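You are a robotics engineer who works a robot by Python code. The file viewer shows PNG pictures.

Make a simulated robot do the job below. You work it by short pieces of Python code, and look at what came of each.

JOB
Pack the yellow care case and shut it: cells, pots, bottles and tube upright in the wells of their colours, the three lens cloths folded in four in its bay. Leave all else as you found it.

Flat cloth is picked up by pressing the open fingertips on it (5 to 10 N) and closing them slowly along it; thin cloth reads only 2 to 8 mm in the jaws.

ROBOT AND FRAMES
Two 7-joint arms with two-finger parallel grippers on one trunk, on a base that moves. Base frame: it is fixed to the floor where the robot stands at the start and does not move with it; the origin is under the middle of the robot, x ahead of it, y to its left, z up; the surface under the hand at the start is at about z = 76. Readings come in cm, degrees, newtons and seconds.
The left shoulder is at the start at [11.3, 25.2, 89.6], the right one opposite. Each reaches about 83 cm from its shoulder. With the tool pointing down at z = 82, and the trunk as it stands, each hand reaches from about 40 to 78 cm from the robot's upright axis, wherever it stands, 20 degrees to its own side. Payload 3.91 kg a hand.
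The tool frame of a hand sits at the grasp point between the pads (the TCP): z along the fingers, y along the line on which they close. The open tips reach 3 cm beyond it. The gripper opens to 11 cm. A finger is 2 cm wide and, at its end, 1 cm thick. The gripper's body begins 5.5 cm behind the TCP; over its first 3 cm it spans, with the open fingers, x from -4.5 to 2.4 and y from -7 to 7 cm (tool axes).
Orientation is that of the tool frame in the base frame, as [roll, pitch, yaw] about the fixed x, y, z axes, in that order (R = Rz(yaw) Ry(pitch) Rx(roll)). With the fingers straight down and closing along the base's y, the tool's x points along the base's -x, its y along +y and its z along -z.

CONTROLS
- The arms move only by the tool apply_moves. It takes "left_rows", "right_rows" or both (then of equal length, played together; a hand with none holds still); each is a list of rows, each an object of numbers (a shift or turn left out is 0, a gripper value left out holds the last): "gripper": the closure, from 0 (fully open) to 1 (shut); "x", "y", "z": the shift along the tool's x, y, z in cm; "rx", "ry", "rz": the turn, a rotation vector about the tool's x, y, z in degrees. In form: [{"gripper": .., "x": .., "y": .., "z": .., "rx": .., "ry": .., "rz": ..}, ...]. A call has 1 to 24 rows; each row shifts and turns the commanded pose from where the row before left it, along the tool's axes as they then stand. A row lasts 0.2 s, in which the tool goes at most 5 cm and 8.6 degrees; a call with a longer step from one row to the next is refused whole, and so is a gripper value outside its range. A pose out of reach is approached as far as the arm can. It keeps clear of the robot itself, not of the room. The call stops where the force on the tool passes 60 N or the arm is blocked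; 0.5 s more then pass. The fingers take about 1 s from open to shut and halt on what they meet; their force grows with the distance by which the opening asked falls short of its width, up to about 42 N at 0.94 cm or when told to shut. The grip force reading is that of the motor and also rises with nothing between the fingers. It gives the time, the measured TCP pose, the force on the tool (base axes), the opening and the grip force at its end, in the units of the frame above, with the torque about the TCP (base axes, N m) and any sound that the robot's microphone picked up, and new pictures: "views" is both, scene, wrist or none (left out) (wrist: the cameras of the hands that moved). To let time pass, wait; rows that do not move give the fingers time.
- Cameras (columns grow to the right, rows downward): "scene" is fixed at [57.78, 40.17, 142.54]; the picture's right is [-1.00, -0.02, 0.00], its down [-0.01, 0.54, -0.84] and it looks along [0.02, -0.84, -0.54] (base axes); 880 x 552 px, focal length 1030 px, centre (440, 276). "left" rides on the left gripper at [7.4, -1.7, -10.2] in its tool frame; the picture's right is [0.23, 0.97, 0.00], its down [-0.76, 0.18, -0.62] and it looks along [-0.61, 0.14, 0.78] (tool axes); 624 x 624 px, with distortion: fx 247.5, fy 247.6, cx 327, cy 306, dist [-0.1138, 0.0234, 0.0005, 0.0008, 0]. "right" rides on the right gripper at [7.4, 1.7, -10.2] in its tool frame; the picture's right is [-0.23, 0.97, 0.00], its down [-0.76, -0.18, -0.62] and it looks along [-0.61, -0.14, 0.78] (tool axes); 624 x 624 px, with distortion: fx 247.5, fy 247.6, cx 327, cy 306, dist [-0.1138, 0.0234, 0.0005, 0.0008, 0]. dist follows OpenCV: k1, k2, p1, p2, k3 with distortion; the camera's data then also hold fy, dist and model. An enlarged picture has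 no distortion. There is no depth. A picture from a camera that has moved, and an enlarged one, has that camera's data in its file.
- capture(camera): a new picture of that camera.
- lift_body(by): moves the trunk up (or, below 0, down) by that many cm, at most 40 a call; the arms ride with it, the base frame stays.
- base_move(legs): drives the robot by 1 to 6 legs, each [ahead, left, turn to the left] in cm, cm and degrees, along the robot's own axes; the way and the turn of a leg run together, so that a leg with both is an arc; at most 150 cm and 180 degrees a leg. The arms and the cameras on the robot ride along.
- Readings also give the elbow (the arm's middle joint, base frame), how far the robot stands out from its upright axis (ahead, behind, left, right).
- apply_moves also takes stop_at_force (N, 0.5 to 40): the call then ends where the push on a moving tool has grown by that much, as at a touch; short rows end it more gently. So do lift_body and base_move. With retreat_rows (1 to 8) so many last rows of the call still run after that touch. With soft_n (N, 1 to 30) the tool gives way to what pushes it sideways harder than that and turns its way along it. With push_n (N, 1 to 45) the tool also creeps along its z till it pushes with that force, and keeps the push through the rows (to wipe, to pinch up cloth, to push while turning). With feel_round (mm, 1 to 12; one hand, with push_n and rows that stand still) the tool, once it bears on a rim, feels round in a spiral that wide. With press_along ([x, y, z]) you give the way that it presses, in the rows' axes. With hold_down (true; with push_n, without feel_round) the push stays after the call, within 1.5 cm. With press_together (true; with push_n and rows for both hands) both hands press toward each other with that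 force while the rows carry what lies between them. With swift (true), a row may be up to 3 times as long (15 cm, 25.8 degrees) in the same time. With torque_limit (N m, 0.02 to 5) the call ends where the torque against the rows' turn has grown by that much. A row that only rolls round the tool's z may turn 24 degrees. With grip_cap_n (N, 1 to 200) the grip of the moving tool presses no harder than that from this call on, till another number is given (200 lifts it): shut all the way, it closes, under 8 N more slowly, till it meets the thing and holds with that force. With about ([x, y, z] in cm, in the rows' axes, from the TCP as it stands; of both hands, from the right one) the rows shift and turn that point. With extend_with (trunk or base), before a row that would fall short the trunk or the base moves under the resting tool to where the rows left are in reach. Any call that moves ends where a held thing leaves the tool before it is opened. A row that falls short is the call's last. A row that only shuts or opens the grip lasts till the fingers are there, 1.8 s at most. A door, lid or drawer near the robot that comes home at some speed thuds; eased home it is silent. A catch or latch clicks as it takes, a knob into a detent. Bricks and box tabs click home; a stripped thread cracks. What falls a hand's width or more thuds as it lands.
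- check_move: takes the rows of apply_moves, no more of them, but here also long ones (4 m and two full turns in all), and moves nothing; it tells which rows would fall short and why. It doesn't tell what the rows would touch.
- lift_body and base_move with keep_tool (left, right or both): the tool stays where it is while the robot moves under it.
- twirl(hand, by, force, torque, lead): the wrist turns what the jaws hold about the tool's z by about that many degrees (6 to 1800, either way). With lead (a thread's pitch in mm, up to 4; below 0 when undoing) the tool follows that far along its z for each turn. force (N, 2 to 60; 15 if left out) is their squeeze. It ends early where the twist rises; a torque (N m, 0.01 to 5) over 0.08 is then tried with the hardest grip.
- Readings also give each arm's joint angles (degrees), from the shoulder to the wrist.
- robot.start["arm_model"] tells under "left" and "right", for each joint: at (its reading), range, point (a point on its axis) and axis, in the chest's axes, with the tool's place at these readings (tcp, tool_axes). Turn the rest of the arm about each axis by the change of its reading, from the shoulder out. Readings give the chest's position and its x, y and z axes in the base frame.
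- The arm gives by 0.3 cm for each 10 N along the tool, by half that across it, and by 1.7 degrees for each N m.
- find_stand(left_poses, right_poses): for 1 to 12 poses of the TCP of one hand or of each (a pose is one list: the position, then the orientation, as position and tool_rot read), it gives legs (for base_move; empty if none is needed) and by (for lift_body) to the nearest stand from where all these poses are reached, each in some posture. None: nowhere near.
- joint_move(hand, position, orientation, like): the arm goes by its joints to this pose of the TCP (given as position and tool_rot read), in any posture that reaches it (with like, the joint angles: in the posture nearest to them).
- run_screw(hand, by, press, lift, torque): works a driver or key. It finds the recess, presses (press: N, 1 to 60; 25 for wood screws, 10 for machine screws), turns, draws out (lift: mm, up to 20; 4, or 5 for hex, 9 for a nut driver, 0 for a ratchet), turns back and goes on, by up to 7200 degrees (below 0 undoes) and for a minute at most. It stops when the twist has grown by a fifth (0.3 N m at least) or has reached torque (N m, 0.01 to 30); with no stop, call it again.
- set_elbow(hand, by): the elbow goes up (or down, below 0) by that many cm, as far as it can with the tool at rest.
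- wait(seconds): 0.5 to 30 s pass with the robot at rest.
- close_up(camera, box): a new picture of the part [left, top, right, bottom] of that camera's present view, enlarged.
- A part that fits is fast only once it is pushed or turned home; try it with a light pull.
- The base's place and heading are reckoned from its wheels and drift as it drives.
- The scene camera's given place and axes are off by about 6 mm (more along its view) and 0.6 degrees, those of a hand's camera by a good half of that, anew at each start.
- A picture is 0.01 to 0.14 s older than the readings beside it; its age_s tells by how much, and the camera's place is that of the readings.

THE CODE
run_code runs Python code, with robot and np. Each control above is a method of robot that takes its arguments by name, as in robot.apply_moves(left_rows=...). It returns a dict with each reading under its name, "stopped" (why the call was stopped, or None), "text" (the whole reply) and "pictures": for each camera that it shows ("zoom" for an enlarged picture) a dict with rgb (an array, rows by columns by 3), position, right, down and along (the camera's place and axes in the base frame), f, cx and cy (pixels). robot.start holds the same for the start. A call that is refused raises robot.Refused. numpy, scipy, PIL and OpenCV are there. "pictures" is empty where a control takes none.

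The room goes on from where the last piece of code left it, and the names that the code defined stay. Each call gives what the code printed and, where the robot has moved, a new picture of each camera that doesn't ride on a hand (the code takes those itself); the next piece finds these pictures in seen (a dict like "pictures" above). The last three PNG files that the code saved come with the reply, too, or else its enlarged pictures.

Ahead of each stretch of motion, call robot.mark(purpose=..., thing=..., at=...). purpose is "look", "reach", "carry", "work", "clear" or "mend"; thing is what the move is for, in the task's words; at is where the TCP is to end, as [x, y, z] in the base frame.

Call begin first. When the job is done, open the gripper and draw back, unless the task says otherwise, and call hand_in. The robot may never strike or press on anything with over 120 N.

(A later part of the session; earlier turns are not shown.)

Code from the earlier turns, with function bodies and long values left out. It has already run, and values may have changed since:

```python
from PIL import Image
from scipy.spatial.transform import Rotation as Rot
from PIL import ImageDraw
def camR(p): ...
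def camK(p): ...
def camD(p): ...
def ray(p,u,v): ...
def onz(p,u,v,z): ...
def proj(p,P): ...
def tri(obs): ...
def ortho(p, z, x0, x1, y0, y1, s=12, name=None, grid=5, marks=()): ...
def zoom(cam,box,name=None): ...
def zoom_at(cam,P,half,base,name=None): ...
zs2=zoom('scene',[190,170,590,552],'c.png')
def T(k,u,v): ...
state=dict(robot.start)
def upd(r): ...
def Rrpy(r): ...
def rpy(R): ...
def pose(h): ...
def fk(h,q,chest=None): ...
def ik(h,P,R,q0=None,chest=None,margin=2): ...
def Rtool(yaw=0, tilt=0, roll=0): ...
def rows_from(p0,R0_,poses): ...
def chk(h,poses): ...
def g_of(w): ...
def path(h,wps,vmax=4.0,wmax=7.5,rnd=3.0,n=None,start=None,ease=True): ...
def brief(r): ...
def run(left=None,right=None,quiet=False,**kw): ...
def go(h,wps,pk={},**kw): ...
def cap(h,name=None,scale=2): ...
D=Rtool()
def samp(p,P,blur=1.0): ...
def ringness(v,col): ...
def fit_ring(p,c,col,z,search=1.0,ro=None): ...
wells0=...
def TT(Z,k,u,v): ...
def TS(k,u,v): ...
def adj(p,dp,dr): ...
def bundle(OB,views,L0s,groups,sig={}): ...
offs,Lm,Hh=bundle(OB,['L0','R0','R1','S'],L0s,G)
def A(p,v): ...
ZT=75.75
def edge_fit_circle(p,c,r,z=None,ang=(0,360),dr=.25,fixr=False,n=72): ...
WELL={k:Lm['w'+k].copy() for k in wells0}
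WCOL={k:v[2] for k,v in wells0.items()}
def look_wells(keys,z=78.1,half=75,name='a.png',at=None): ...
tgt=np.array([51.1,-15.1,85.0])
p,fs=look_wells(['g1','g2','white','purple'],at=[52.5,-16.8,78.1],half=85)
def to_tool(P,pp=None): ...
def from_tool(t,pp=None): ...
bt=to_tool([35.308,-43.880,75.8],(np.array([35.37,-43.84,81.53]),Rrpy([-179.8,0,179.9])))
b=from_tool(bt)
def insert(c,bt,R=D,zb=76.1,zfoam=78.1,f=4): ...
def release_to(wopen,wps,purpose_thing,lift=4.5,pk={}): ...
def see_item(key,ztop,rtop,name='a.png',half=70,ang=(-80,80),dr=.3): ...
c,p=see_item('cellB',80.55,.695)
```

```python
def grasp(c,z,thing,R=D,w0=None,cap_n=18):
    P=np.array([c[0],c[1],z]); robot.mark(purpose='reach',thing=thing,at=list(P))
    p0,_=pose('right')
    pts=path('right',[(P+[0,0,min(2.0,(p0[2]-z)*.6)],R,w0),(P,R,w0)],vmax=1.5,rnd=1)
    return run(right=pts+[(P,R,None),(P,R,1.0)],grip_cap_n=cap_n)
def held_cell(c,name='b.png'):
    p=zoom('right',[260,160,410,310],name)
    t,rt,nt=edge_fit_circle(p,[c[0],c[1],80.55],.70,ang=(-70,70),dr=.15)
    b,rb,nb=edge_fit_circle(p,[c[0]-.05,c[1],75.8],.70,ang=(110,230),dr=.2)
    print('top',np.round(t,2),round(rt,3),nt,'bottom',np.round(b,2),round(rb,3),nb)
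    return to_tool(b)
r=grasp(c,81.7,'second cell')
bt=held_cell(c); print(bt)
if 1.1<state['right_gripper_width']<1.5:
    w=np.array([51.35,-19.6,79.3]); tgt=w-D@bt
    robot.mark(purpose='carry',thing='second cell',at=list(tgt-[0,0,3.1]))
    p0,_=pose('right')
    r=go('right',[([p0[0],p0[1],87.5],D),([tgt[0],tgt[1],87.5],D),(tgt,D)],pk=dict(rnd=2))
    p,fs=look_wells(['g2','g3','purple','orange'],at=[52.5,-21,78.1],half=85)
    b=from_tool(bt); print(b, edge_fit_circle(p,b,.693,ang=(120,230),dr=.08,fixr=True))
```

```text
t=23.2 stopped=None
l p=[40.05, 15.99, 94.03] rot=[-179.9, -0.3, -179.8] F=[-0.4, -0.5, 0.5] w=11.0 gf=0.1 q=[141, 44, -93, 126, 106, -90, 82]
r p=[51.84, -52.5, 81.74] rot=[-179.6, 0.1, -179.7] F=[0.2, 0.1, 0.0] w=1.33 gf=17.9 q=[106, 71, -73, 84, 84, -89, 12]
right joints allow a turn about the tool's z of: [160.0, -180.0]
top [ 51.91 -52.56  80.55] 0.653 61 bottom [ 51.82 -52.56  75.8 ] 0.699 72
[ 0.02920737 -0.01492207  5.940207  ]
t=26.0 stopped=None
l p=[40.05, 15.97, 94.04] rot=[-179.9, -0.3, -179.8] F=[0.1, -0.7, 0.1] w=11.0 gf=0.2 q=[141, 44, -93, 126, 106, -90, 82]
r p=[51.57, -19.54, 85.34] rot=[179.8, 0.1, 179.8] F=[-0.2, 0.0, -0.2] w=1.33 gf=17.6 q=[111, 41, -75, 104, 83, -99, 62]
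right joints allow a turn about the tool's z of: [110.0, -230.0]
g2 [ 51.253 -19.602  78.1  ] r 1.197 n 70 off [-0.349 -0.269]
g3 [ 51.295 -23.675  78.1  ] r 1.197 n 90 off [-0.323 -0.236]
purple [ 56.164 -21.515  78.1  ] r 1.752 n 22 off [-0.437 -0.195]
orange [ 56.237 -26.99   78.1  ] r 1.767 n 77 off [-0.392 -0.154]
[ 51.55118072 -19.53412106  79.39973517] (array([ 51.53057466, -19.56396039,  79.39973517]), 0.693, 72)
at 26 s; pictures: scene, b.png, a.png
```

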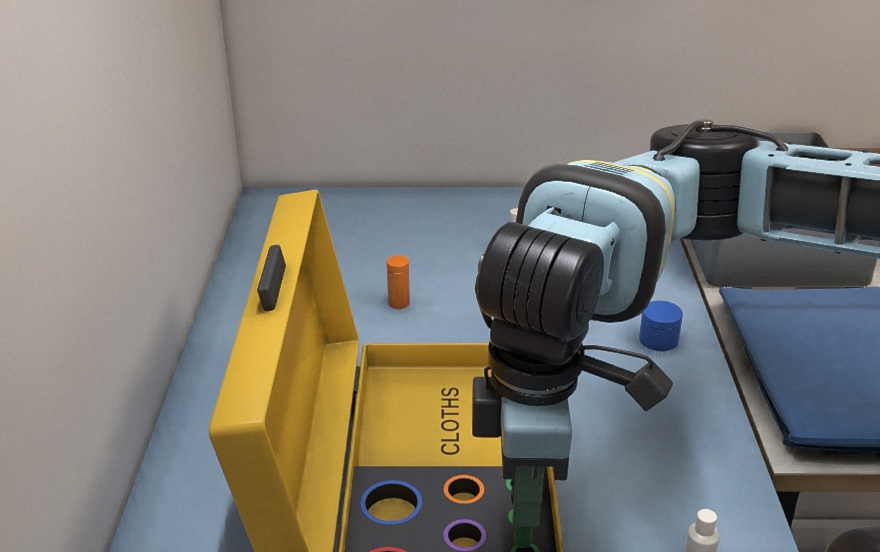

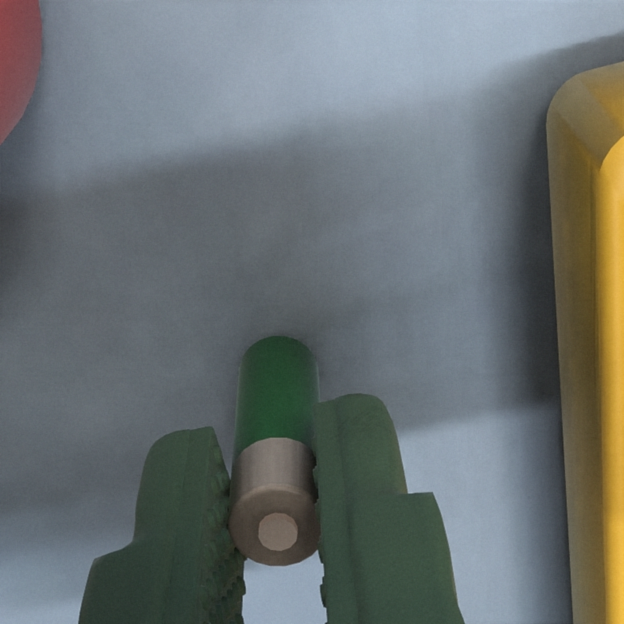

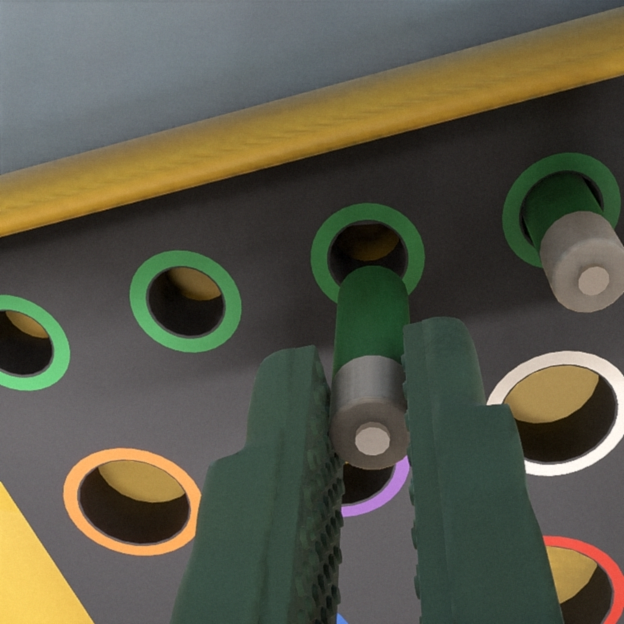

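```python
meas=pose
CMD={h:meas(h) for h in('left','right')}
CMD['right']=(np.array([51.54,-19.55,85.3]),Rrpy([179.9,0.05,179.9]))
def pose_cmd(h): return CMD[h][0].copy(),CMD[h][1].copy()
def blend(h,pred,gp,gr):
    pm,Rm=meas(h); p,R=pred
    dv=Rot.from_matrix(Rm@R.T).as_rotvec()
    if np.linalg.norm(pm-p)>.6: gp=1
    if np.degrees(np.linalg.norm(dv))>1.5: gr=1
    CMD[h]=(p+gp*(pm-p),Rot.from_rotvec(gr*dv).as_matrix()@R)
def resync():
    for h in('left','right'): CMD[h]=meas(h)
def run(left=None,right=None,quiet=False,**kw):
    P={h:v for h,v in(('left',left),('right',right)) if v is not None}
    n=max(len(v) for v in P.values())
    for h in P: P[h]=list(P[h])+[(P[h][-1][0],P[h][-1][1],None)]*(n-len(P[h]))
    nc=int(np.ceil(n/24)); step=int(np.ceil(n/nc))
    for i in range(0,n,step):
        rows={h+'_rows':rows_from(*pose_cmd(h),v[i:i+step]) for h,v in P.items()}
        r=upd(robot.apply_moves(**rows,**kw))
        for h,v in P.items():
            last=v[i:i+step][-1]; pred=(np.array(last[0],float),last[1])
            if r['stopped'] or 'push_n' in kw or 'soft_n' in kw: blend(h,pred,1,.35)
            else: blend(h,pred,.35,.3)
        if r['stopped']: break
    if not quiet or r['stopped']: brief(r)
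    return r
_path=path
def path(h,wps,**k):
    k.setdefault('start',pose_cmd(h)); return _path(h,wps,**k)
def chk(h,poses): return robot.check_move(**{h+'_rows':rows_from(*pose_cmd(h),poses)})['text']
bt=to_tool([51.53,-19.564,79.40])
r=insert(fs['g2']['c'],bt)
z_=zoom('right',[250,150,420,320],'a.png')
```

```text
t=28.2 stopped=stopped in row 8 (right hand): the force on the tool changed by as much as was asked; the commanded pose now lies on the row's line, as far along as the tool got
l p=[40.04, 15.99, 94.03] rot=[-179.9, -0.3, -179.8] F=[0.0, -0.3, 0.4] w=11.0 gf=0.0 q=[141, 44, -93, 126, 106, -90, 82]
r p=[51.29, -19.61, 82.31] rot=[179.8, -0.4, 179.9] F=[0.2, -0.2, 0.6] w=1.33 gf=17.5 q=[108, 41, -76, 104, 80, -96, 61]
right joints allow a turn about the tool's z of: [110.0, -230.0]
stopped in row 8 (right hand): the force on the tool changed by as much as was asked; the commanded pose now lies on the row's line, as far along as the tool got
bottom now [ 51.2  -19.63  76.37]
at 28 s; pictures: scene, a.png
```

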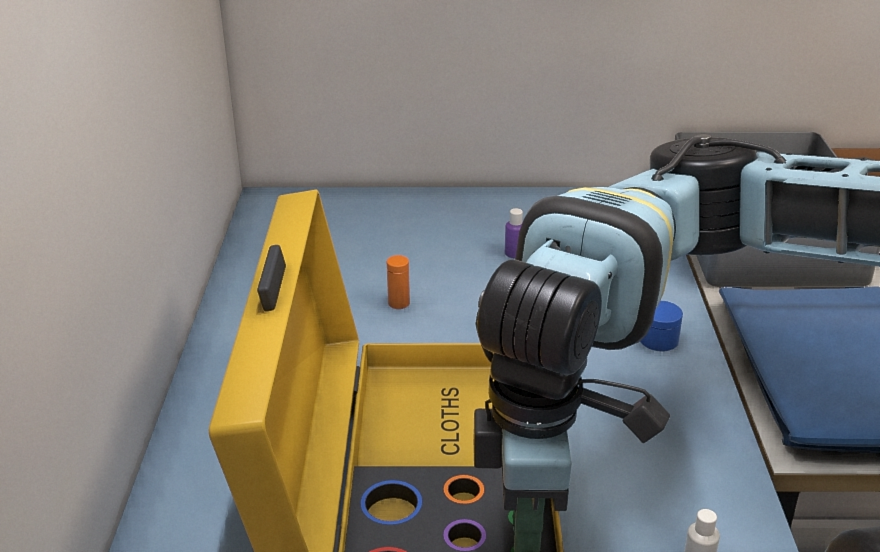

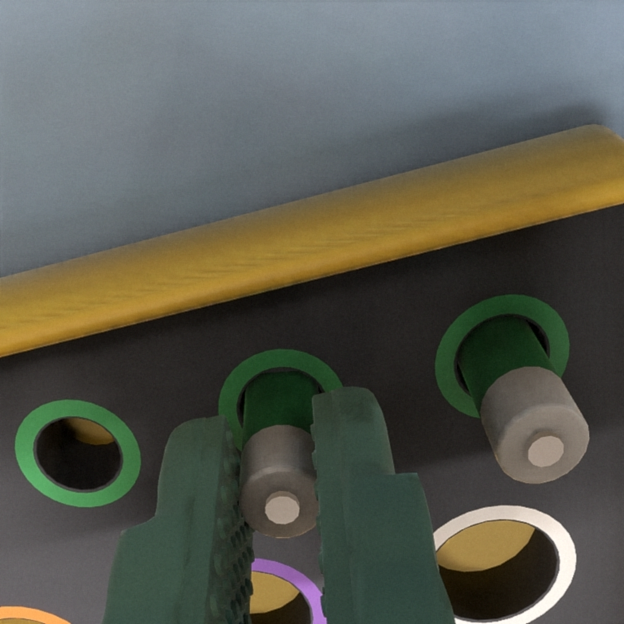

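```python
def release_to(wopen,wps,purpose_thing,lift=4.5,pk={},purpose='reach'):
    p0,R=pose_cmd('right'); 
    robot.mark(purpose='clear',thing=purpose_thing[0],at=list(p0+[0,0,lift]))
    run(right=[(p0,R,g_of(wopen))],quiet=True)
    robot.mark(purpose=purpose,thing=purpose_thing[1],at=[float(x) for x in wps[-1][0]])
    return go('right',[(p0+[0,0,lift],R,wopen)]+wps,pk={'rnd':2.0,**pk})
r=release_to(2.3,[([43.1,-67.3,87.5],D,4),([43.1,-67.3,85],D,4)],('second cell','third cell'),lift=5.5)
c,p=see_item('cellC',80.55,.695)
```

```text
t=32.4 stopped=None
l p=[40.05, 15.99, 94.04] rot=[-179.9, -0.3, -179.8] F=[-0.2, -0.4, 0.3] w=11.0 gf=0.0 q=[141, 44, -93, 126, 106, -90, 82]
r p=[43.1, -67.32, 85.06] rot=[179.9, 0.0, 179.9] F=[0.2, -0.6, 0.2] w=3.92 gf=0.2 q=[99, 85, -64, 74, 88, -91, -12]
right joints allow a turn about the tool's z of: [180.0, -160.0]
cellC [ 42.93 -67.31  80.55] 0.703 72 off [-0.68 -0.1 ]
at 32 s; pictures: scene, a.png
```

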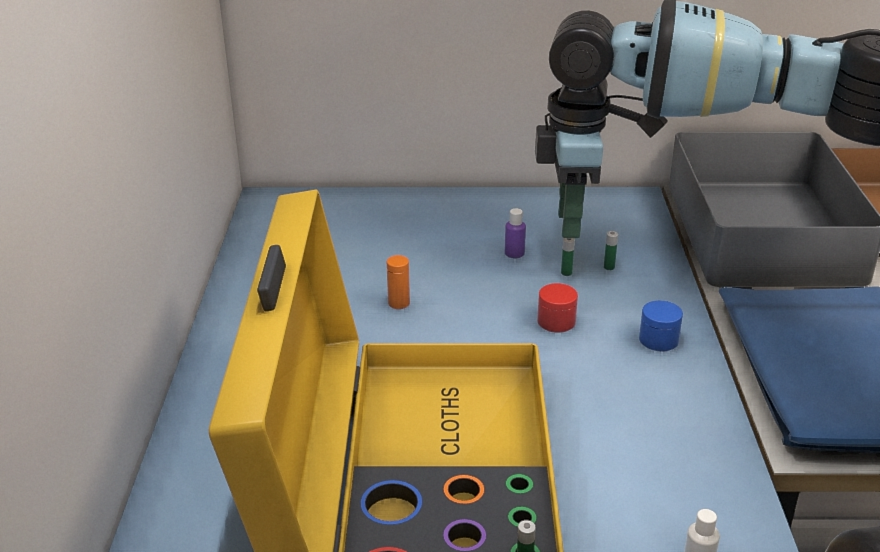

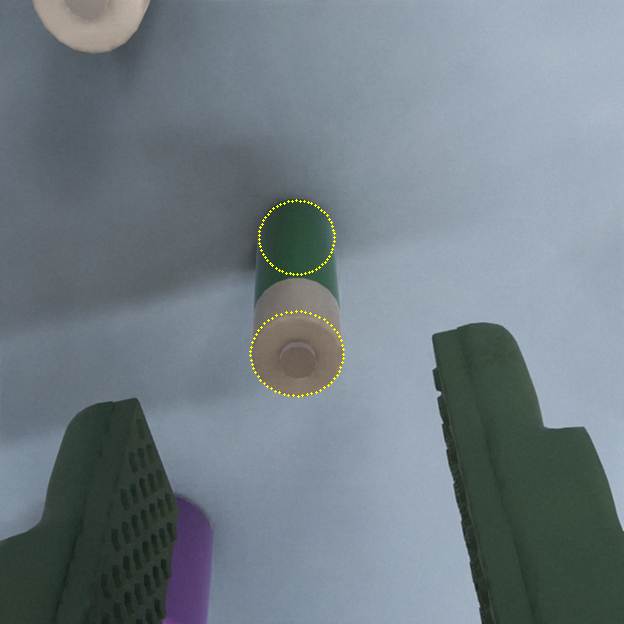

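```python
def carry_cell(c,thing,wkey,w,others):
    global bt,p,fs
    grasp(c,81.6,thing)
    bt=held_cell(c); print(bt)
    assert 1.1<state['right_gripper_width']<1.5
    tgt=np.array([w[0],w[1],79.3])-D@bt
    robot.mark(purpose='carry',thing=thing,at=list(tgt-[0,0,3.0]))
    p0,_=pose_cmd('right')
    go('right',[([p0[0],p0[1],88.3],D),([tgt[0],tgt[1],88.0],D),(tgt,D)],pk=dict(rnd=2))
    p,fs=look_wells([wkey]+others,at=[52.5,w[1]-1,78.1],half=85)
    b=from_tool(bt); f=edge_fit_circle(p,b,.693,ang=(120,230),dr=.08,fixr=True); print(b,f)
    if f[2]>45 and np.linalg.norm(f[0]-b)<.12: bt=to_tool(f[0])
carry_cell(c,'third cell','g3',(51.25,-23.68),['g4','orange'])
```

```text
t=35.2 stopped=None
l p=[40.05, 15.99, 94.03] rot=[-179.9, -0.3, -179.8] F=[-0.3, -0.4, 0.2] w=11.0 gf=0.0 q=[141, 44, -93, 126, 106, -90, 82]
r p=[42.89, -67.29, 81.68] rot=[179.9, 0.0, 179.9] F=[0.4, -0.5, 0.3] w=1.32 gf=15.4 q=[95, 85, -66, 74, 89, -86, -12]
right joints allow a turn about the tool's z of: [180.0, -160.0]
top [ 43.   -67.32  80.55] 0.667 60 bottom [ 42.88 -67.29  75.8 ] 0.689 72
[ 0.0094682  -0.01386593  5.87998476]
t=38.6 stopped=None
l p=[40.05, 15.98, 94.04] rot=[-179.9, -0.2, -179.8] F=[-0.2, -0.6, -0.4] w=11.0 gf=0.2 q=[141, 44, -93, 126, 106, -90, 82]
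r p=[51.22, -23.6, 85.05] rot=[-180.0, -0.1, 180.0] F=[0.2, 0.4, 0.1] w=1.32 gf=15.6 q=[108, 47, -71, 106, 82, -100, 57]
right joints allow a turn about the tool's z of: [110.0, -230.0]
g3 [ 51.216 -23.62   78.1  ] r 1.191 n 69 off [-0.402 -0.181]
g4 [ 51.259 -27.673  78.1  ] r 1.192 n 90 off [-0.378 -0.121]
[ 51.20026931 -23.61386593  79.17004073] (array([ 51.23751589, -23.62451969,  79.17004073]), 0.693, 72)
at 39 s; pictures: scene, b.png, a.png
```

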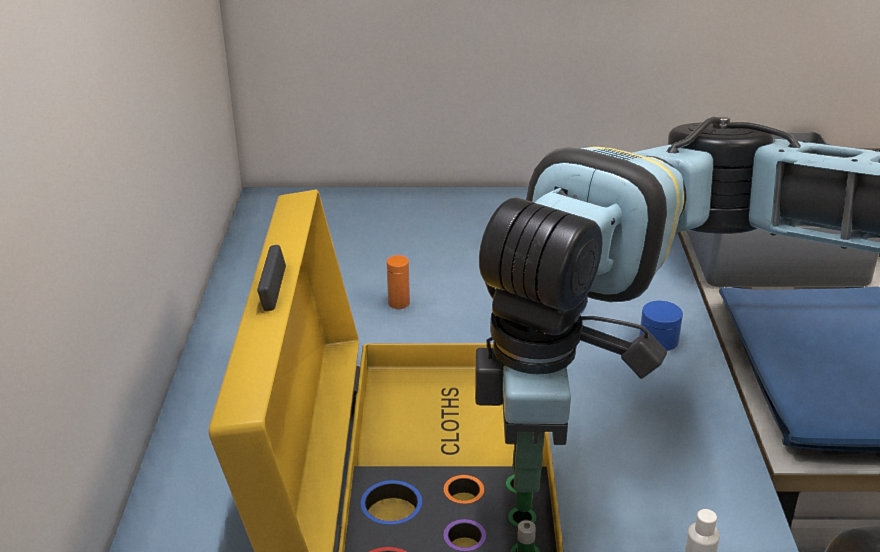

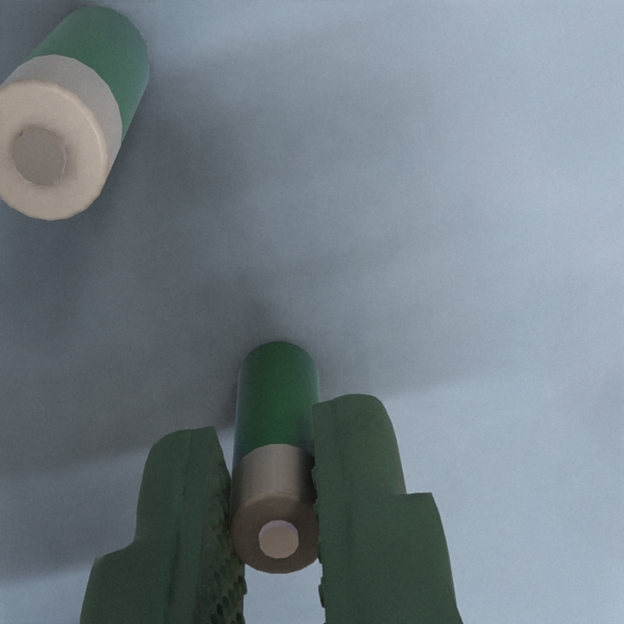

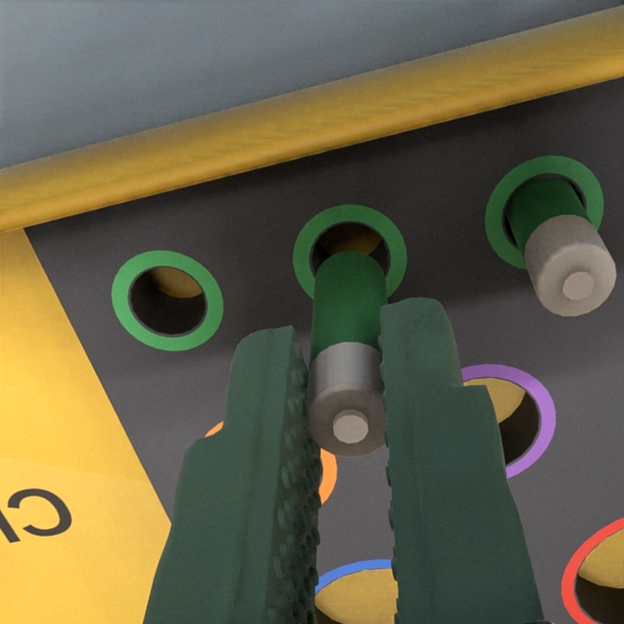

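```python
r=insert(fs['g3']['c']+[.03,0,0],bt)
z_=zoom('right',[250,150,420,320],'b.png')
if from_tool(bt)[2]<76.6:
    r=release_to(2.3,[([37.5,-68.7,87.5],D,4),([37.5,-68.7,85],D,4)],('third cell','fourth cell'),lift=5.5)
    c,p=see_item('cellD',80.55,.695)
```

```text
t=40.9 stopped=stopped in row 8 (right hand): the force on the tool changed by as much as was asked; the commanded pose now lies on the row's line, as far along as the tool got
l p=[40.03, 16.0, 94.03] rot=[-179.9, -0.3, -179.8] F=[-0.4, -0.5, 0.1] w=11.0 gf=0.0 q=[141, 44, -93, 126, 106, -90, 82]
r p=[51.17, -23.61, 82.13] rot=[-180.0, 0.0, 180.0] F=[-0.2, 0.0, 0.6] w=1.32 gf=15.6 q=[105, 47, -72, 106, 79, -98, 56]
right joints allow a turn about the tool's z of: [120.0, -230.0]
stopped in row 8 (right hand): the force on the tool changed by as much as was asked; the commanded pose now lies on the row's line, as far along as the tool got
bottom now [ 51.2  -23.63  76.25]
t=45.0 stopped=None
l p=[40.05, 15.99, 94.03] rot=[-179.9, -0.3, -179.8] F=[-0.2, -0.7, 0.0] w=11.0 gf=0.0 q=[141, 44, -93, 126, 106, -90, 82]
r p=[37.57, -68.8, 85.09] rot=[179.9, 0.1, 179.9] F=[0.4, -0.2, 0.3] w=3.96 gf=0.0 q=[94, 95, -65, 81, 93, -86, -14]
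right joints allow a turn about the tool's z of: [180.0, -150.0]
cellD [ 37.48 -68.56  80.55] 0.703 71 off [-0.71  0.06]
at 45 s; pictures: scene, b.png, a.png
```

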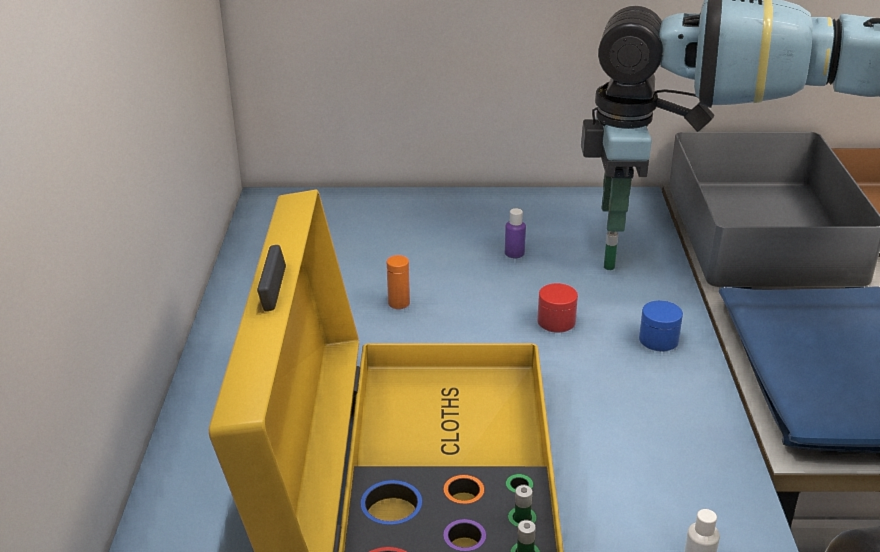

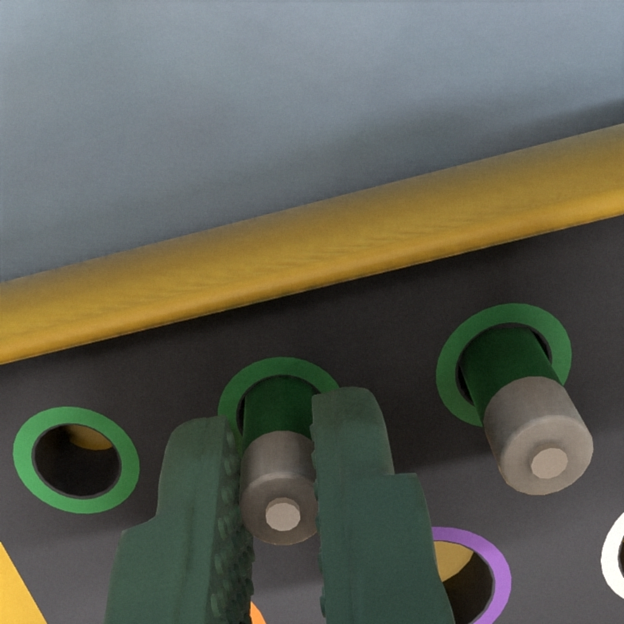

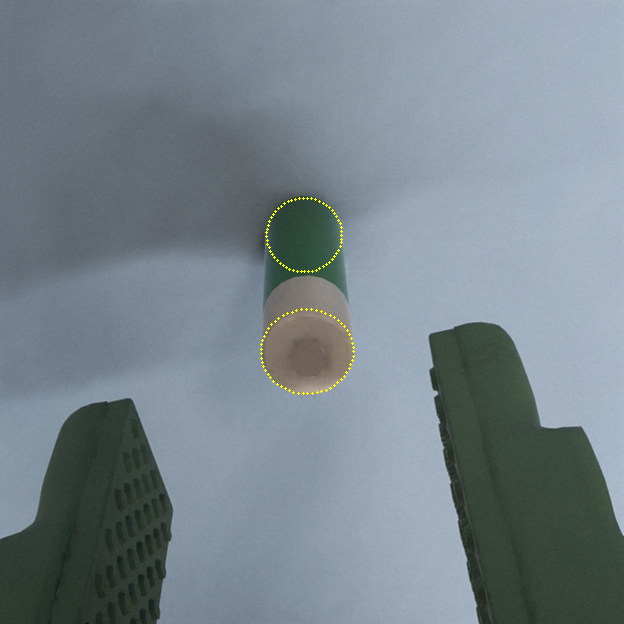

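```python
carry_cell(c,'fourth cell','g4',(51.22,-27.68),['orange'])
```

```text
t=48.0 stopped=None
l p=[40.05, 15.99, 94.03] rot=[-179.9, -0.3, -179.8] F=[-0.3, -0.6, 0.0] w=11.0 gf=0.0 q=[141, 44, -93, 126, 106, -90, 82]
r p=[37.53, -68.62, 81.67] rot=[180.0, 0.2, 179.9] F=[0.5, -0.1, 0.2] w=1.32 gf=16.4 q=[91, 94, -68, 81, 94, -80, -13]
right joints allow a turn about the tool's z of: [180.0, -150.0]
top [ 37.55 -68.67  80.55] 0.632 64 bottom [ 37.41 -68.6   75.8 ] 0.703 69
[0.14303204 0.01989956 5.86953648]
t=51.4 stopped=None
l p=[40.05, 15.99, 94.03] rot=[-179.9, -0.3, -179.8] F=[-0.4, -0.9, -0.1] w=11.0 gf=0.1 q=[141, 44, -93, 126, 106, -90, 82]
r p=[51.3, -27.68, 85.03] rot=[-179.8, 0.0, -179.9] F=[0.3, -0.2, 0.0] w=1.32 gf=16.3 q=[106, 52, -68, 106, 82, -100, 51]
right joints allow a turn about the tool's z of: [120.0, -220.0]
g4 [ 51.209 -27.75   78.1  ] r 1.195 n 69 off [-0.428 -0.198]
[ 51.1569692  -27.6808387   79.16042981] (array([ 51.14421753, -27.70140859,  79.16042981]), 0.693, 72)
at 51 s; pictures: scene, b.png, a.png
```

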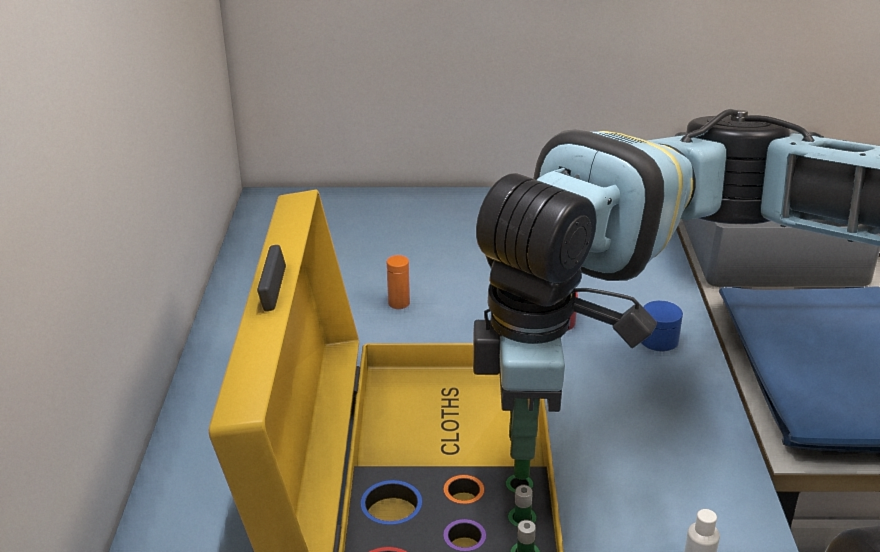

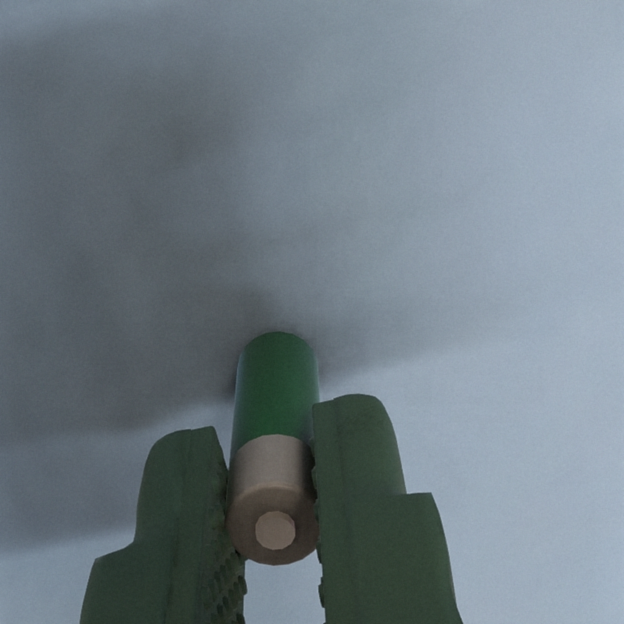

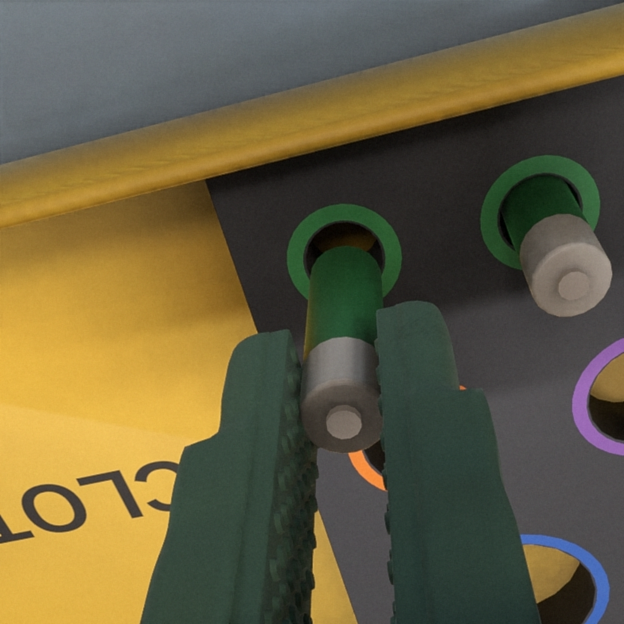

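```python
r=insert(fs['g4']['c']+[.02,0,0],bt)
if from_tool(bt)[2]<76.6:
    r=release_to(2.3,[([45.1,-56.7,87.0],D,6.8),([45.1,-56.7,84.2],D,6.8)],('fourth cell','red pot'),lift=5.0)
    c,p=see_item('red',79.45,2.17,half=80)
def ony(p,u,v,y):
    d=ray(p,u,v); o=np.array(p['position']); return o+d*(y-o[1])/d[1]
z2=A(zs2,'S')
for nm,u,v,y in [('lid top rim L',258,369,-12.7),('lid top back L',180,376,-12.7),('lid top rim R',337,30,-47.3),('lid top back R',278,37,-47.3),('lid bottom rim R',394,247,-47.3),('case BR',402,254,-47.3)]: print(nm,np.round(ony(z2,u,v,y),2))
```

```text
t=53.6 stopped=stopped in row 8 (right hand): the force on the tool changed by as much as was asked; the commanded pose now lies on the row's line, as far along as the tool got
l p=[40.04, 15.99, 94.03] rot=[-179.9, -0.3, -179.8] F=[-0.2, -0.6, -0.1] w=11.0 gf=0.1 q=[141, 44, -93, 126, 106, -90, 82]
r p=[51.33, -27.72, 82.16] rot=[-179.8, 0.0, -179.9] F=[0.6, 0.0, 0.4] w=1.32 gf=16.3 q=[103, 52, -69, 105, 79, -98, 51]
right joints allow a turn about the tool's z of: [120.0, -220.0]
stopped in row 8 (right hand): the force on the tool changed by as much as was asked; the commanded pose now lies on the row's line, as far along as the tool got
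bottom now [ 51.17 -27.74  76.29]
t=56.8 stopped=None
l p=[40.04, 15.99, 94.04] rot=[-179.9, -0.3, -179.8] F=[-0.5, -0.3, 0.1] w=11.0 gf=0.0 q=[141, 44, -93, 126, 106, -90, 82]
r p=[45.13, -56.79, 84.23] rot=[179.8, -0.1, -179.9] F=[0.0, 0.0, -0.1] w=6.66 gf=0.1 q=[97, 84, -63, 92, 87, -91, 8]
right joints allow a turn about the tool's z of: [160.0, -180.0]
red [ 45.21 -56.63  79.45] 2.185 72 off [-0.53 -0.05]
lid top rim L [ 70.45 -12.7   97.3 ]
lid top back L [ 74.18 -12.7   96.85]
lid top rim R [ 70.61 -47.3   97.32]
lid top back R [ 74.59 -47.3   96.79]
lid bottom rim R [ 67.61 -47.3   79.6 ]
case BR [ 67.06 -47.3   78.97]
at 57 s; pictures: scene, a.png
```

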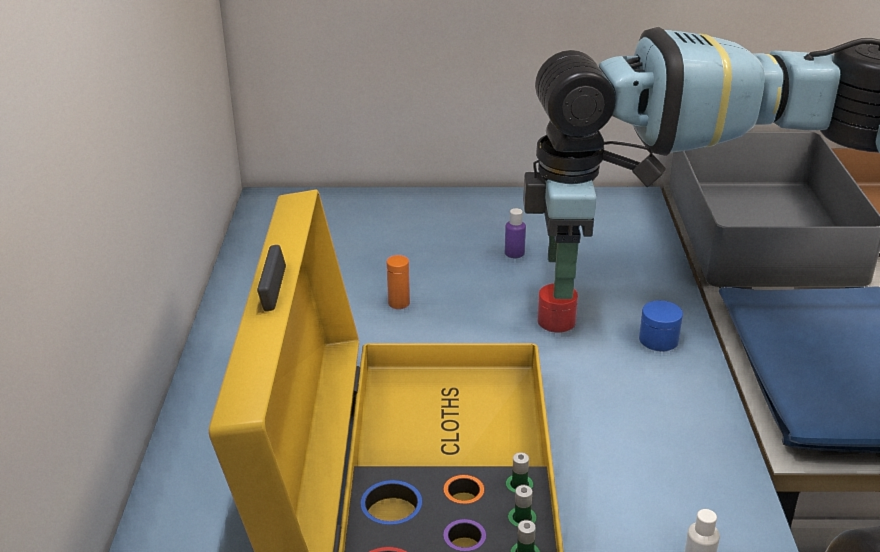

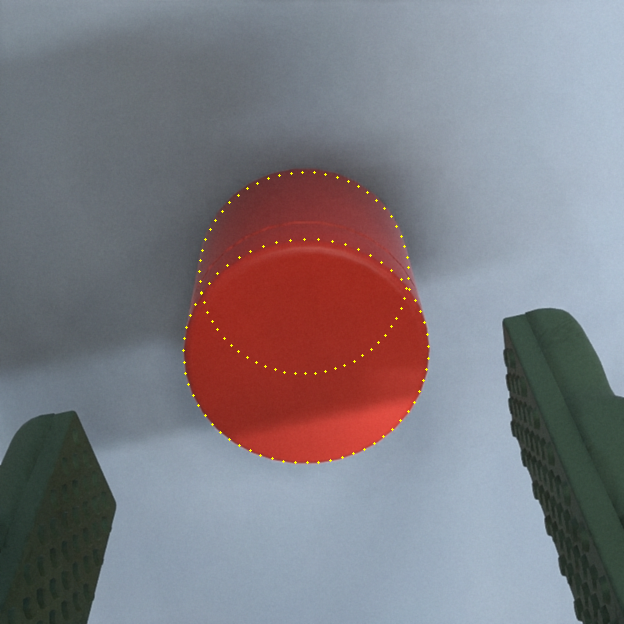

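```python
def held_item(c,r,name='b.png',half=85,R=None):
    base=cap('right'); p=zoom_at('right',[c[0],c[1],78],half,base,name)
    b,rb,nb=edge_fit_circle(p,[c[0]-.05,c[1],75.85],r,ang=(110,240),dr=.25)
    print('bottom',np.round(b,2),round(rb,3),nb)
    return to_tool(b),rb
def carry_item(c,zg,rad,thing,wkey,w,others,zc=89.0,Rg=D,Rp=D,via=None):
    global bt,p,fs,rb
    grasp(c,zg,thing,R=Rg,cap_n=20) if zg else None
    bt,rb=held_item(c,rad); print(bt)
    assert abs(state['right_gripper_width']-2*rad)<.4
    tgt=np.array([w[0],w[1],79.4])-Rp@bt
    robot.mark(purpose='carry',thing=thing,at=list(tgt-[0,0,3.1]))
    p0,_=pose_cmd('right')
    wp=[([p0[0],p0[1],zc],Rg)]+(via or [])+[([tgt[0],tgt[1],zc],Rp),(tgt,Rp)]
    ck=chk('right',wp); print(ck); assert 'every row' in ck
    go('right',wp,pk=dict(rnd=2))
    p,fs=look_wells([wkey]+others,at=[w[0],w[1]-1,78.6],half=85)
    b=from_tool(bt); f=edge_fit_circle(p,b,rb,ang=(120,230),dr=.1,fixr=True); print(b,f)
    if f[2]>45 and np.linalg.norm(f[0]-b)<.12: bt=to_tool(f[0])
carry_item(c-[.05,0,0],81.2,2.18,'red pot','red',(62.65,-17.4),['blue','purple','white'],zc=88.5,via=[([59,-30,88.5],D)])
```

```text
t=59.7 stopped=None
l p=[40.05, 15.99, 94.03] rot=[-179.9, -0.3, -179.8] F=[-0.6, -0.2, 0.2] w=11.0 gf=0.2 q=[141, 44, -93, 126, 106, -90, 82]
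r p=[45.18, -56.63, 81.19] rot=[179.9, -0.1, -179.9] F=[0.8, -0.1, -0.3] w=4.21 gf=20.1 q=[94, 83, -65, 92, 87, -86, 8]
right joints allow a turn about the tool's z of: [160.0, -180.0]
bottom [ 45.11 -56.68  75.85] 2.196 72
[ 0.05782565 -0.05576009  5.34001987]
every row is in reach
t=63.3 stopped=None
l p=[40.05, 16.0, 94.04] rot=[-179.9, -0.3, -179.8] F=[-0.5, -0.3, 0.1] w=11.0 gf=0.1 q=[141, 44, -93, 126, 106, -90, 82]
r p=[62.71, -17.35, 84.61] rot=[180.0, 0.1, -179.8] F=[0.2, -0.5, -0.2] w=4.21 gf=20.1 q=[111, 24, -70, 72, 74, -100, 44]
right joints allow a turn about the tool's z of: [130.0, -210.0]
red [ 62.882 -17.571  78.1  ] r 2.683 n 50 off [-0.092 -0.382]
blue [ 62.976 -25.548  78.1  ] r 2.68 n 48 off [-0.036 -0.337]
purple [ 56.549 -21.733  78.1  ] r 1.805 n 34 off [-0.053 -0.414]
white [ 56.505 -16.238  78.1  ] r 1.791 n 28 off [-0.075 -0.422]
[ 62.66168946 -17.40592906  79.26988734] (array([ 62.66772651, -17.41163908,  79.26988734]), np.float64(2.1955393341562743), 72)
at 63 s; pictures: scene, b.png, a.png
```

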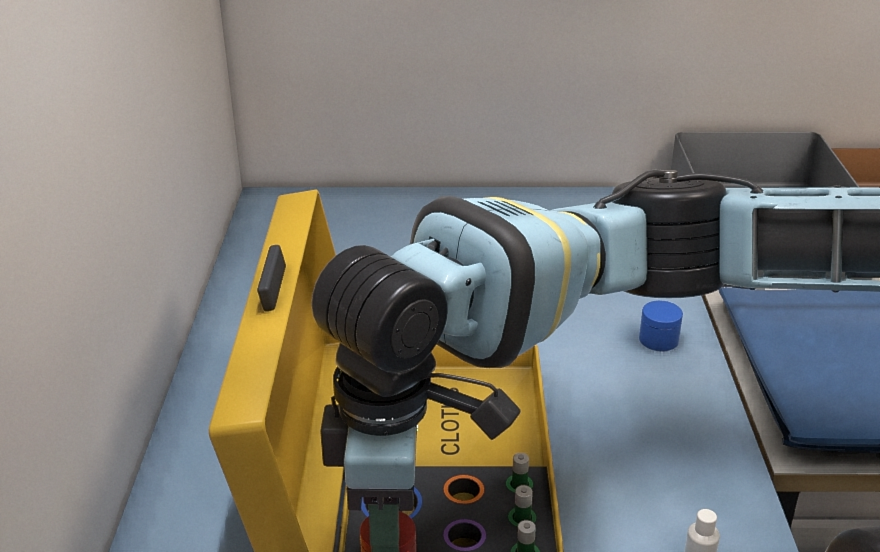

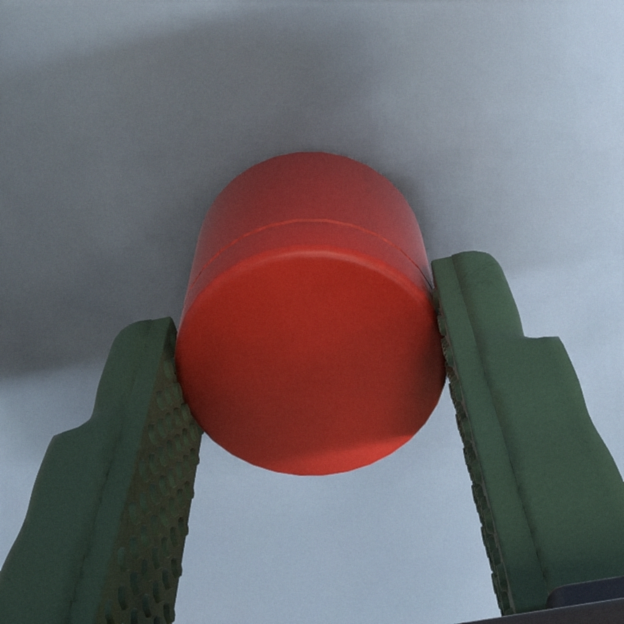

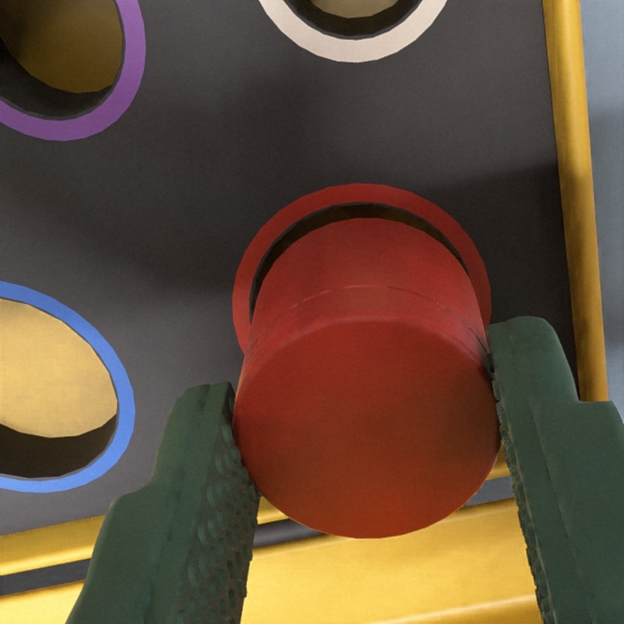

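```python
r=insert(fs['red']['c']+[.02,0,0],bt)
z_=zoom('right',[240,150,420,330],'b.png')
if from_tool(bt)[2]<76.65:
    r=release_to(5.0,[([52,-36,87.0],D,6),([33.9,-53.1,86.5],D,6.8),([33.9,-53.1,84.2],D,6.8)],('red pot','blue pot'),lift=5.2)
    c,p=see_item('blue',79.45,2.17,half=80)
```

```text
t=65.5 stopped=stopped in row 8 (right hand): the force on the tool changed by as much as was asked; the commanded pose now lies on the row's line, as far along as the tool got
l p=[40.03, 15.99, 94.03] rot=[-179.9, -0.3, -179.8] F=[-0.5, -0.6, 0.1] w=11.0 gf=0.0 q=[141, 44, -93, 126, 106, -90, 82]
r p=[62.97, -17.53, 81.74] rot=[-180.0, 0.1, 179.8] F=[0.2, -0.5, 0.1] w=4.21 gf=20.1 q=[108, 24, -70, 71, 73, -98, 43]
right joints allow a turn about the tool's z of: [140.0, -210.0]
stopped in row 8 (right hand): the force on the tool changed by as much as was asked; the commanded pose now lies on the row's line, as far along as the tool got
bottom now [ 62.93 -17.59  76.4 ]
t=69.6 stopped=None
l p=[40.05, 15.99, 94.04] rot=[-179.9, -0.3, -179.8] F=[-0.2, -0.5, 0.3] w=11.0 gf=0.0 q=[141, 44, -93, 126, 106, -90, 82]
r p=[33.84, -53.07, 84.32] rot=[-180.0, 0.1, 179.9] F=[-0.1, -0.4, 0.0] w=6.79 gf=0.0 q=[92, 104, -67, 118, 93, -80, 15]
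right joints allow a turn about the tool's z of: [150.0, -180.0]
blue [ 34.04 -52.91  79.45] 2.203 72 off [-0.54  0.14]
at 70 s; pictures: scene, b.png, a.png
```

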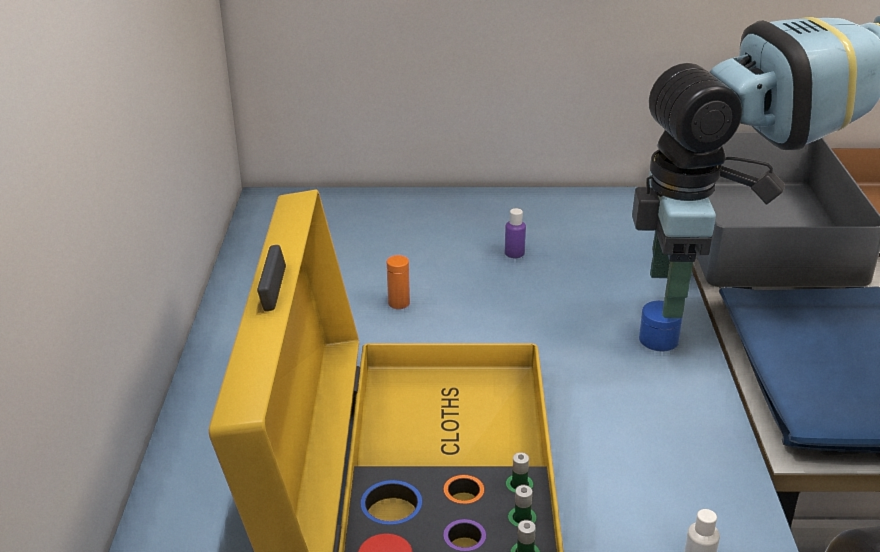

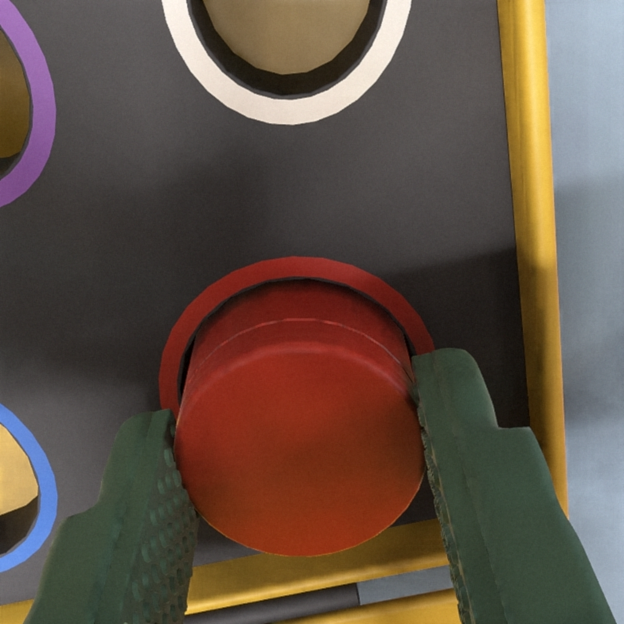

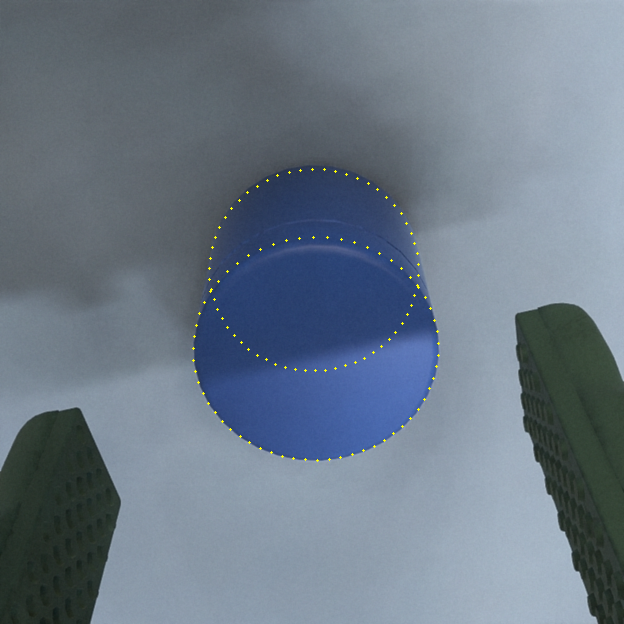

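```python
carry_item(c-[.05,0,0],81.2,2.18,'blue pot','blue',(62.9,-25.52),['purple','orange'],zc=88.0,via=[([57,-37,88.0],D)])
```

```text
t=72.8 stopped=None
l p=[40.05, 15.99, 94.03] rot=[-179.9, -0.3, -179.8] F=[-0.3, -0.5, 0.4] w=11.0 gf=0.1 q=[141, 44, -93, 126, 106, -90, 82]
r p=[33.98, -52.92, 81.26] rot=[-179.9, 0.0, 179.9] F=[0.5, -0.5, 0.2] w=4.21 gf=20.8 q=[90, 103, -70, 118, 90, -76, 16]
right joints allow a turn about the tool's z of: [150.0, -180.0]
bottom [ 33.95 -52.96  75.85] 2.204 72
[ 0.02541086 -0.02711226  5.41005556]
every row is in reach
t=76.3 stopped=None
l p=[40.04, 16.0, 94.04] rot=[-179.9, -0.3, -179.8] F=[-0.2, -0.8, 0.3] w=11.0 gf=0.1 q=[141, 44, -93, 126, 106, -90, 82]
r p=[62.89, -25.48, 84.74] rot=[-180.0, -0.1, -179.8] F=[0.5, -0.4, -0.2] w=4.21 gf=20.5 q=[108, 33, -65, 73, 73, -102, 36]
right joints allow a turn about the tool's z of: [140.0, -210.0]
blue [ 62.826 -25.552  78.1  ] r 2.686 n 53 off [-0.185 -0.342]
orange [ 56.458 -27.217  78.1  ] r 1.805 n 37 off [-0.171 -0.381]
[ 62.85524171 -25.50723375  79.32999703] (array([ 62.85873658, -25.49712395,  79.32999703]), np.float64(2.2037031482995806), 72)
at 76 s; pictures: scene, b.png, a.png
```

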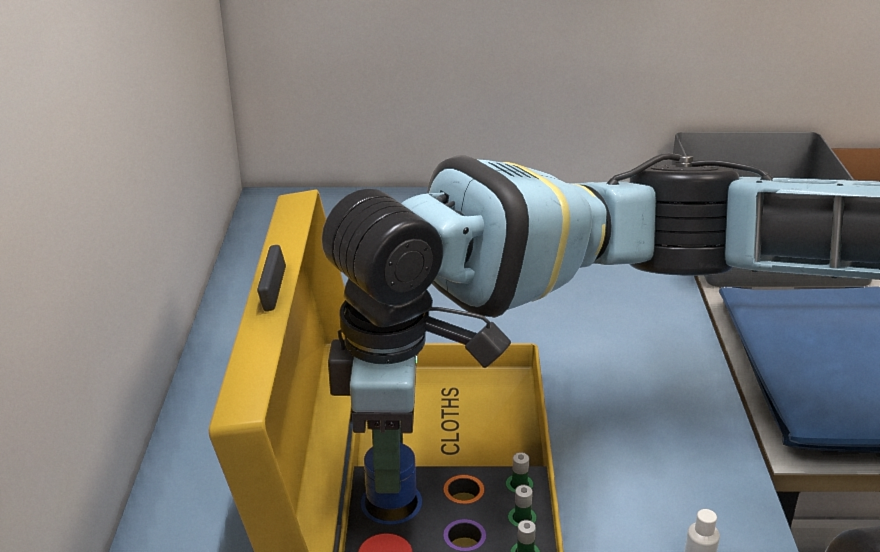

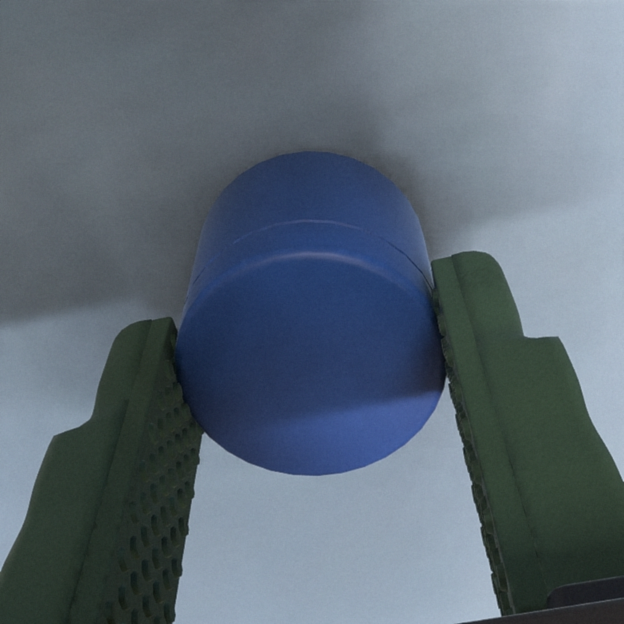

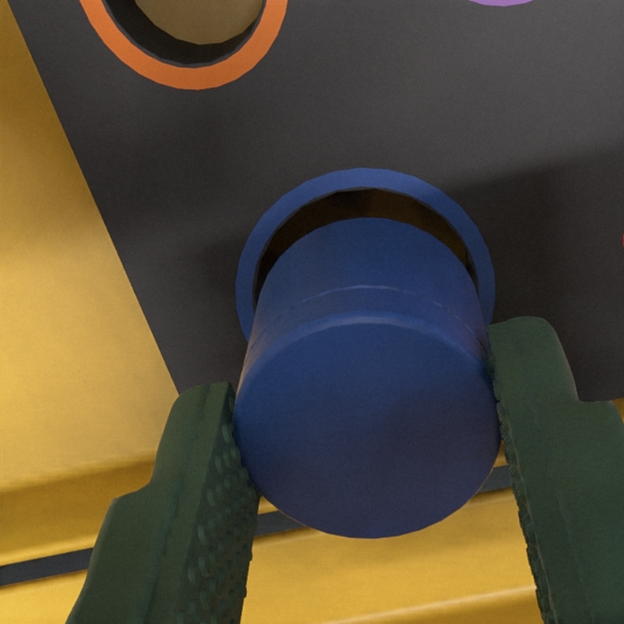

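```python
r=insert(fs['blue']['c']+[.0,0,0],bt)
z_=zoom('right',[240,150,420,330],'b.png')
if from_tool(bt)[2]<76.65:
    r=release_to(5.0,[([36.5,-20.0,87.8],D,5),([36.5,-20.0,86.3],D,5)],('blue pot','white bottle'),lift=6)
    c,p=see_item('white',81.75,.8,half=80)
```

```text
t=78.5 stopped=stopped in row 8 (right hand): the force on the tool changed by as much as was asked; the commanded pose now lies on the row's line, as far along as the tool got
l p=[40.04, 15.99, 94.03] rot=[-179.9, -0.3, -179.8] F=[-0.4, -0.6, 0.1] w=11.0 gf=0.2 q=[141, 44, -93, 126, 106, -90, 82]
r p=[62.79, -25.54, 81.79] rot=[-180.0, -0.1, -179.8] F=[0.4, -0.4, 0.5] w=4.21 gf=20.7 q=[106, 33, -66, 73, 72, -99, 35]
right joints allow a turn about the tool's z of: [140.0, -210.0]
stopped in row 8 (right hand): the force on the tool changed by as much as was asked; the commanded pose now lies on the row's line, as far along as the tool got
bottom now [ 62.76 -25.56  76.38]
t=81.6 stopped=None
l p=[40.05, 15.99, 94.04] rot=[-179.9, -0.3, -179.8] F=[-0.3, -0.6, 0.0] w=11.0 gf=0.0 q=[141, 44, -93, 126, 106, -90, 82]
r p=[36.54, -19.88, 86.29] rot=[-180.0, -0.1, 179.6] F=[0.5, -0.3, 0.2] w=5.01 gf=0.1 q=[110, 52, -74, 137, 89, -100, 84]
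right joints allow a turn about the tool's z of: [90.0, -250.0]
white [ 36.53 -20.03  81.75] 0.8 72 off [-0.39 -0.08]
at 82 s; pictures: scene, b.png, a.png
```

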